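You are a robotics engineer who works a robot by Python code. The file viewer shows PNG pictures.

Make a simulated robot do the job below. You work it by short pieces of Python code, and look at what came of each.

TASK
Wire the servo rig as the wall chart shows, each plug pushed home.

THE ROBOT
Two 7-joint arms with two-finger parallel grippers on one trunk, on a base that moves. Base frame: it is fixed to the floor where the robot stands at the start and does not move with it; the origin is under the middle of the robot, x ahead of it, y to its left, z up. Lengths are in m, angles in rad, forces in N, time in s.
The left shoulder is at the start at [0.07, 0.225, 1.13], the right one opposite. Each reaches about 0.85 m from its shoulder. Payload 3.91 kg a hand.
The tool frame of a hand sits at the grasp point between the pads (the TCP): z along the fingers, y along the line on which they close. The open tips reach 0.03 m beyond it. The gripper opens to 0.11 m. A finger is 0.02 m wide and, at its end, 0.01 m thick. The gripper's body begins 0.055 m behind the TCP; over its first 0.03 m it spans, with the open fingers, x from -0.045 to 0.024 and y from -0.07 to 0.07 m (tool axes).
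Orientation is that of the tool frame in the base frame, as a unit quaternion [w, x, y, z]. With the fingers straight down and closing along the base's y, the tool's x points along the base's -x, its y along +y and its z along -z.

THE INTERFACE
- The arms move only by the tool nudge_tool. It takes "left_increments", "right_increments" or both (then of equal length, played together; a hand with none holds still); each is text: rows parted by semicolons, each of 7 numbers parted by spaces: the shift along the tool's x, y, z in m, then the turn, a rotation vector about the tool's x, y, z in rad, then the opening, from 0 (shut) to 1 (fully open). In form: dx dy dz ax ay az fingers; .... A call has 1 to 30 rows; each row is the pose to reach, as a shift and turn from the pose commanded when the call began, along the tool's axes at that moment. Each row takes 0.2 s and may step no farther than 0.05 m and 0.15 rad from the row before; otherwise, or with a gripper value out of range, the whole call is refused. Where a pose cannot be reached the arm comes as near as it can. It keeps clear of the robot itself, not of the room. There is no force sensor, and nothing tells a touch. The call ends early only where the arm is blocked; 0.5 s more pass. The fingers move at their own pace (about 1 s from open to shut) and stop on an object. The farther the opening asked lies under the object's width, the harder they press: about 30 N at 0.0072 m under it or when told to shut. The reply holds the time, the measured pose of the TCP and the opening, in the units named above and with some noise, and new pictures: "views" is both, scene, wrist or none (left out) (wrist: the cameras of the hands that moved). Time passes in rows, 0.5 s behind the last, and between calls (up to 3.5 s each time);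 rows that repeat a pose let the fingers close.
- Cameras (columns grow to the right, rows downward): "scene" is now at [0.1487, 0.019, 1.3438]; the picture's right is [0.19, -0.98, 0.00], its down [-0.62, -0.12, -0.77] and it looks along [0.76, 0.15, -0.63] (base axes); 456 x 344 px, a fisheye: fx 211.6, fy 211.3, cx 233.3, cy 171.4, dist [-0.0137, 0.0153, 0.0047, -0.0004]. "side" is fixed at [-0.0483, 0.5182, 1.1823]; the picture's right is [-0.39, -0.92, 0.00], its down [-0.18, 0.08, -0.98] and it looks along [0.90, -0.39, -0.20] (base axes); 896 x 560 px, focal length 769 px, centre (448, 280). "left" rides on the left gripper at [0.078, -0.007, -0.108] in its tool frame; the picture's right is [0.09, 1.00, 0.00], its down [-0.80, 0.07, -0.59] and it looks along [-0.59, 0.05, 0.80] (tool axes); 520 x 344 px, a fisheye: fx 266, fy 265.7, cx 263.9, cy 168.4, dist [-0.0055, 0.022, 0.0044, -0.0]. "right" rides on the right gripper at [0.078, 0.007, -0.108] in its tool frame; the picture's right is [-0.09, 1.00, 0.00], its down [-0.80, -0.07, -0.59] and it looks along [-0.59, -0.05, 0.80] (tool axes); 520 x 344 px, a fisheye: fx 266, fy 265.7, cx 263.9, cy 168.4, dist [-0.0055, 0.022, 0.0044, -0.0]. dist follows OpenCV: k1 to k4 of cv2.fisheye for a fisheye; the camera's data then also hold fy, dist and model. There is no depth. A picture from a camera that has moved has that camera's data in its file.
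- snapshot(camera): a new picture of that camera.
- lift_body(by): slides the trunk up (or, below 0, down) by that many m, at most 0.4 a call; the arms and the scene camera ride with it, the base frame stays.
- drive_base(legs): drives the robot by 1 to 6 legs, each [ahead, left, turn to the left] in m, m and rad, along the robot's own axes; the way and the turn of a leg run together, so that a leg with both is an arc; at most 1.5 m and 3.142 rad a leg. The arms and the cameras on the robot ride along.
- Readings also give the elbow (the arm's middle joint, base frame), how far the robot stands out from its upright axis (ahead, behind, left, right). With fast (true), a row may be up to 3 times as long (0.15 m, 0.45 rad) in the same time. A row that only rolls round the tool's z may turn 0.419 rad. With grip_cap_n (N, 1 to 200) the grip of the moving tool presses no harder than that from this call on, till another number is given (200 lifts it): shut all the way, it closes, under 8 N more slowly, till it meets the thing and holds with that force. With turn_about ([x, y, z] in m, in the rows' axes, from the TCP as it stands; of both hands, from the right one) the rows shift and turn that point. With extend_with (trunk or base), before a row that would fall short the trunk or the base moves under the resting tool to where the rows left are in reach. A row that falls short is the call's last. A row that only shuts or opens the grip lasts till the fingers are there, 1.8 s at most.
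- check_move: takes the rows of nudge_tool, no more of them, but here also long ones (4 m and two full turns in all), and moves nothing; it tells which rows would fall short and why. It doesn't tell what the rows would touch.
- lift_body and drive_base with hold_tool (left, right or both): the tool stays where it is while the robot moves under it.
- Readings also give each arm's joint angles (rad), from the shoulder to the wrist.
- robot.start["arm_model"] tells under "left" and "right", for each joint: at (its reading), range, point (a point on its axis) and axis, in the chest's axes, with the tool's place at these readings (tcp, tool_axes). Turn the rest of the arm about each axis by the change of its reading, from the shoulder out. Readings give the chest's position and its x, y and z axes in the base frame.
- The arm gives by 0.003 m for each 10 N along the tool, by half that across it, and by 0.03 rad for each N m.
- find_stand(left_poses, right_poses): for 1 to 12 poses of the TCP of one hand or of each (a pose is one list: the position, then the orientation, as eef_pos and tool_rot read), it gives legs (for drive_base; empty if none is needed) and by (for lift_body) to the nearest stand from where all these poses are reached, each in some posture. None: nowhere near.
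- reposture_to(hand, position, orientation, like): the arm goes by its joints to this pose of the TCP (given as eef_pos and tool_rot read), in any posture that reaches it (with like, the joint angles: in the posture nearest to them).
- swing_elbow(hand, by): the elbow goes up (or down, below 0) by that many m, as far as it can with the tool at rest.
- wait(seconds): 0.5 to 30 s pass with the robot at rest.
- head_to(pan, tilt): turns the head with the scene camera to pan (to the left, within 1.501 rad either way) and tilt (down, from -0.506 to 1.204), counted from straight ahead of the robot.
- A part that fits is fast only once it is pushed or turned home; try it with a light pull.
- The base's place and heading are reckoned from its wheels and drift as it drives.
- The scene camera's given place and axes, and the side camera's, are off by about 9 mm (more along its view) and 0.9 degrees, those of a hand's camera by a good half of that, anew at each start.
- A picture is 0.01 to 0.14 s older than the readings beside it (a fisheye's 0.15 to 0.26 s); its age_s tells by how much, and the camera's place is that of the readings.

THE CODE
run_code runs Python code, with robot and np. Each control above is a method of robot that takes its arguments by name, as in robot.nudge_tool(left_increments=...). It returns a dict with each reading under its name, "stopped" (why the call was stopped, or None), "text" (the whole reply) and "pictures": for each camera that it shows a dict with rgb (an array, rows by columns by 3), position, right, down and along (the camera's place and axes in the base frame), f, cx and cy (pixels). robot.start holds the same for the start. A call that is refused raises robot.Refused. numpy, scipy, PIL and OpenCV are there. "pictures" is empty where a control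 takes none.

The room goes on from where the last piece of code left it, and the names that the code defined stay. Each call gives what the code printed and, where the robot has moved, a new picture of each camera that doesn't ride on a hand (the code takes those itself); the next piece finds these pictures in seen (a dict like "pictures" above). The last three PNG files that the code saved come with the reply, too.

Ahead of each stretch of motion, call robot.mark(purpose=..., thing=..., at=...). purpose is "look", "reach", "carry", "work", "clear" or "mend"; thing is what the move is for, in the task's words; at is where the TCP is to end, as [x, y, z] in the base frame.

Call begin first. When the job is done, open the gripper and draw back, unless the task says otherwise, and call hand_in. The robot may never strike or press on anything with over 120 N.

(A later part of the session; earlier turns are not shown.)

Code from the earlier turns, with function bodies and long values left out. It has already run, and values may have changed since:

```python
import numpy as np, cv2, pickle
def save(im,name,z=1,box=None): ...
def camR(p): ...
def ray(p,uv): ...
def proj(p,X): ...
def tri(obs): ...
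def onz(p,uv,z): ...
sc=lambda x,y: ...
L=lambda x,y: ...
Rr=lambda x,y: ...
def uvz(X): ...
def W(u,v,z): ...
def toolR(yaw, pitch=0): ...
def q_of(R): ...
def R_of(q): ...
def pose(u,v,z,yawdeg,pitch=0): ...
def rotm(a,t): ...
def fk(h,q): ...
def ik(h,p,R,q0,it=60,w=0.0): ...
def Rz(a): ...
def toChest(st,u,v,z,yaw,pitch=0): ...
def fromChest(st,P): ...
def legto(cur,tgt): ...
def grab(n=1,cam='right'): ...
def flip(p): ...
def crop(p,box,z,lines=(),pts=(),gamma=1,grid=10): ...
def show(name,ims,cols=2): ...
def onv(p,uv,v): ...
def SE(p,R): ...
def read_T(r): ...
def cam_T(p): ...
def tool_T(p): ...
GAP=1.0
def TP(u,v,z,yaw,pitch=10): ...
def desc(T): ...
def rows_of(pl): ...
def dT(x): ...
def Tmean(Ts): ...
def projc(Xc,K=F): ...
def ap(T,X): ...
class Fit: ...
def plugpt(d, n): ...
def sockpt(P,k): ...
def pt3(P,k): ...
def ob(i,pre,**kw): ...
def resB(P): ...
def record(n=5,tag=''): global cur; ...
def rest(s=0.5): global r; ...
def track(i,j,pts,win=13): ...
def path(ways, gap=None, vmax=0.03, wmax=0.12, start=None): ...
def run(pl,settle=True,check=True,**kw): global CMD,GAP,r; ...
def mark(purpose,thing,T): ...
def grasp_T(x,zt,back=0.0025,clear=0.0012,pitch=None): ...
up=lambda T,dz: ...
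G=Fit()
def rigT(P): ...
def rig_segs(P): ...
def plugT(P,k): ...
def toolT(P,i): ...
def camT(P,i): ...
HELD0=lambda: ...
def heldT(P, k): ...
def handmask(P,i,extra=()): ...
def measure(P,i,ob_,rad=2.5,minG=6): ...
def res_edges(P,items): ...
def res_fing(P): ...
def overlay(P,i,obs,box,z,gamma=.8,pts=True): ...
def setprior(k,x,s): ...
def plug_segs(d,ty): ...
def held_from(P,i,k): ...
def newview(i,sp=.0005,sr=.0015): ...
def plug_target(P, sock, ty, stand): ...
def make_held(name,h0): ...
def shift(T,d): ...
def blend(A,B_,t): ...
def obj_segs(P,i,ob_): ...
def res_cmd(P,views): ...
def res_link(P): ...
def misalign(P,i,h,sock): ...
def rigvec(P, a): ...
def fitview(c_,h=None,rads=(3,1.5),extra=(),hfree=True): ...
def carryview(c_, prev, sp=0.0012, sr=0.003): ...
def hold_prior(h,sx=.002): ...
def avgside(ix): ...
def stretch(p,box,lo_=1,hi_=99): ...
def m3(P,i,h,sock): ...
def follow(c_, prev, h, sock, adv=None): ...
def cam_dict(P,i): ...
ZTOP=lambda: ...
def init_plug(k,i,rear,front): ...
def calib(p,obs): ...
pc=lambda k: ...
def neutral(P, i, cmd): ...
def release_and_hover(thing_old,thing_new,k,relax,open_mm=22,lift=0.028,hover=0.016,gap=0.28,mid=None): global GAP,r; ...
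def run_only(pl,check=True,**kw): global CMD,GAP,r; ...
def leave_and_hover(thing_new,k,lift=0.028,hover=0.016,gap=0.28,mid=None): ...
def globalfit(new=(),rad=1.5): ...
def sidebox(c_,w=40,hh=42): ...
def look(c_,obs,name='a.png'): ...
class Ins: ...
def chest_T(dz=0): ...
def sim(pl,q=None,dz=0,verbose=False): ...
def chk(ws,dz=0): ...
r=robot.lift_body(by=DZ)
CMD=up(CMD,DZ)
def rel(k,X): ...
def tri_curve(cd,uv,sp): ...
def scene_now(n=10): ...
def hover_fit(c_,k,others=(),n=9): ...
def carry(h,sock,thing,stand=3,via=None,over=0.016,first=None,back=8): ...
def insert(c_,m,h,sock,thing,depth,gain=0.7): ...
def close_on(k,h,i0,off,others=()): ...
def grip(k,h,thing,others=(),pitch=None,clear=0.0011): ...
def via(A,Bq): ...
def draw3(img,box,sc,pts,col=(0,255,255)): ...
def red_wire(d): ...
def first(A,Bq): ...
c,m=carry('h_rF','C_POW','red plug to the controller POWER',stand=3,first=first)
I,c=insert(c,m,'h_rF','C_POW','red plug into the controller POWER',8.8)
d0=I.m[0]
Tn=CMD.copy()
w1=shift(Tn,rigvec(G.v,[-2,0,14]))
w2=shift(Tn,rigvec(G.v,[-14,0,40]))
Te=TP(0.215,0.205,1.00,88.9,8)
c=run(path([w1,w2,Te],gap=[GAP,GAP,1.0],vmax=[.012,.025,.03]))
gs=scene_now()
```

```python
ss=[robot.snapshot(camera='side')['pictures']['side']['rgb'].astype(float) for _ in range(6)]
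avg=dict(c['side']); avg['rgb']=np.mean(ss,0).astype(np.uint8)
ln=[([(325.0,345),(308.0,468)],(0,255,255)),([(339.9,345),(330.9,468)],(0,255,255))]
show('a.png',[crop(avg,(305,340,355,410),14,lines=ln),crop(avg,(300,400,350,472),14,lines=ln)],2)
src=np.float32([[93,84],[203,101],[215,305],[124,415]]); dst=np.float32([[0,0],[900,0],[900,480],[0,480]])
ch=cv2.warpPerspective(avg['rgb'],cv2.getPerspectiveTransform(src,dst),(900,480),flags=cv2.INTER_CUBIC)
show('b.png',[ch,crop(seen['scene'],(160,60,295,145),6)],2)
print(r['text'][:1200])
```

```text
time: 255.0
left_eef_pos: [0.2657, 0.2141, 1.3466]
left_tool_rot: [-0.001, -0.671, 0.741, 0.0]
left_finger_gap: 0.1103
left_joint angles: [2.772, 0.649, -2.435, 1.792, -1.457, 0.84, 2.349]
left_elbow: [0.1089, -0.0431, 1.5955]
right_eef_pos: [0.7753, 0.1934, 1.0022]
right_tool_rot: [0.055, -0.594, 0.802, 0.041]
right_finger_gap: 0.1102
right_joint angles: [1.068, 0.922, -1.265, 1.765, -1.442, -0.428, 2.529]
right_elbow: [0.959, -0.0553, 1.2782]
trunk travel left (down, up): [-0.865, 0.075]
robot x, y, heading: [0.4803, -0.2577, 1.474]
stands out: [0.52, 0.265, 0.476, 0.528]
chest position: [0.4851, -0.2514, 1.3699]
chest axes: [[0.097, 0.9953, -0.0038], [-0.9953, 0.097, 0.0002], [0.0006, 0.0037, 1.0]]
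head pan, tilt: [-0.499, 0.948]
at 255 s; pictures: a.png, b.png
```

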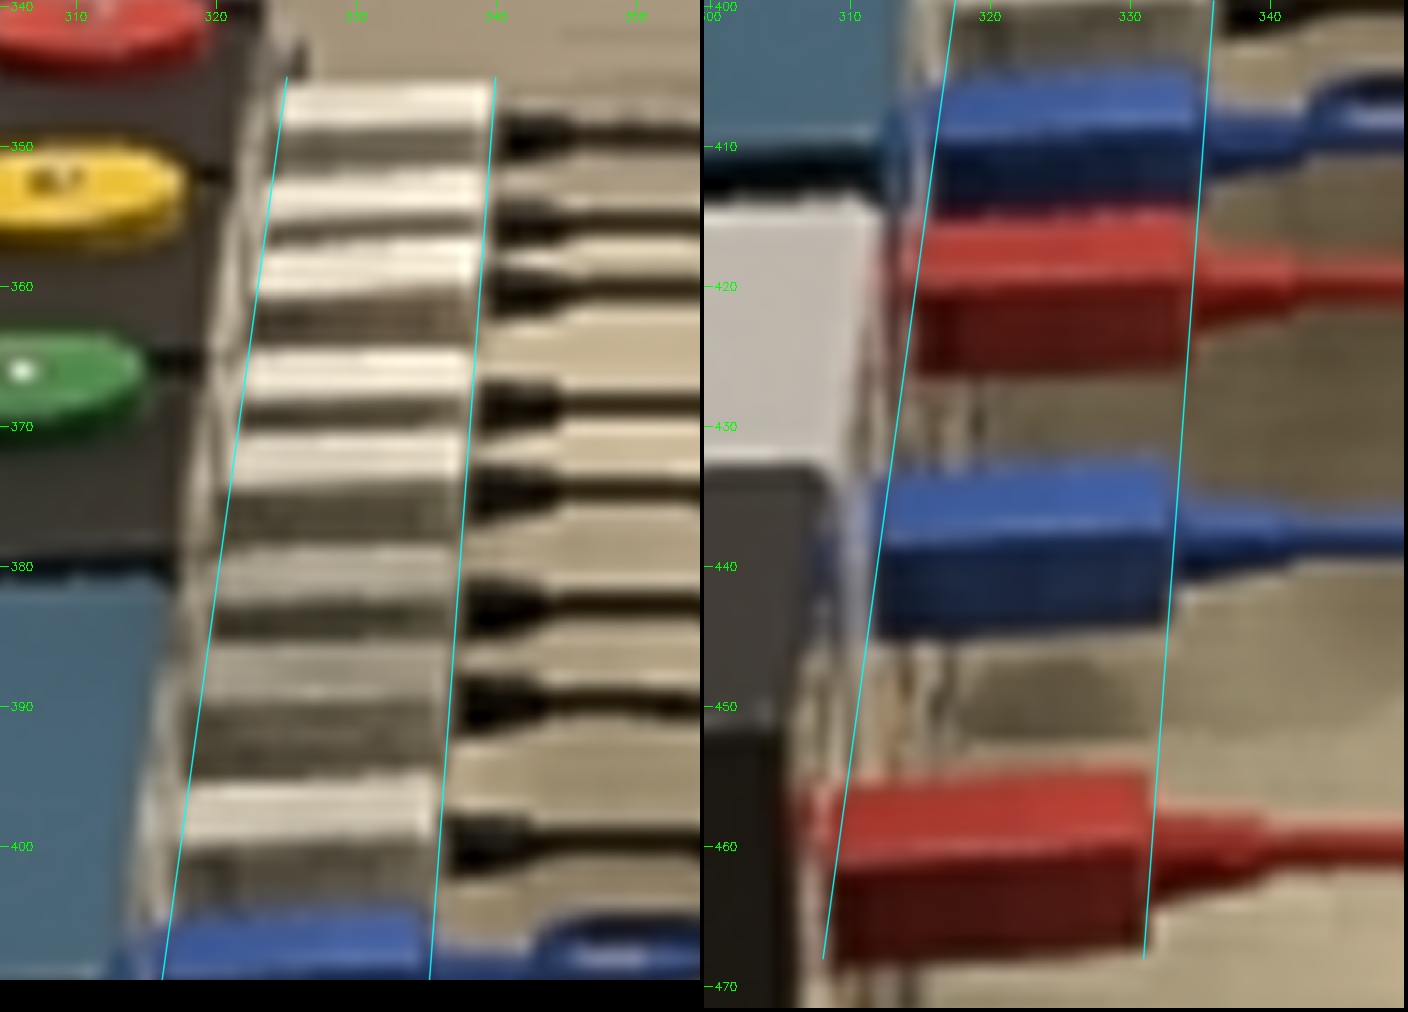

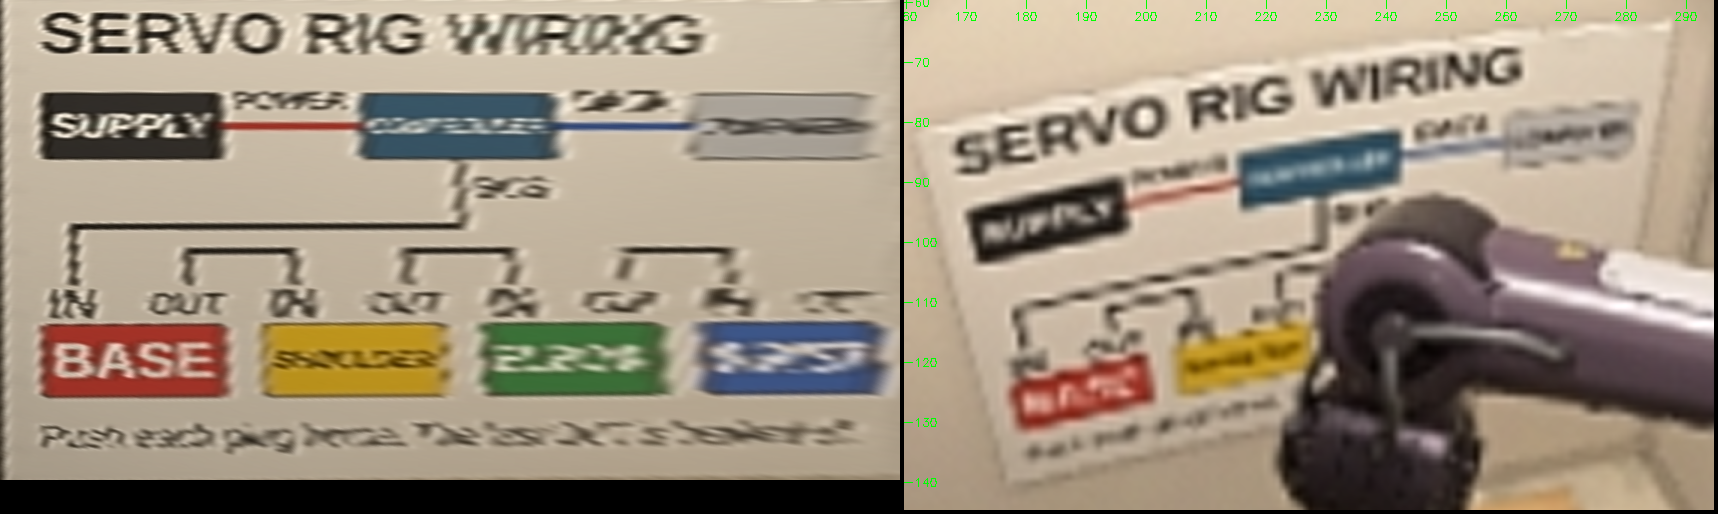

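Request:
hand_in()

```text
Handed in.
```

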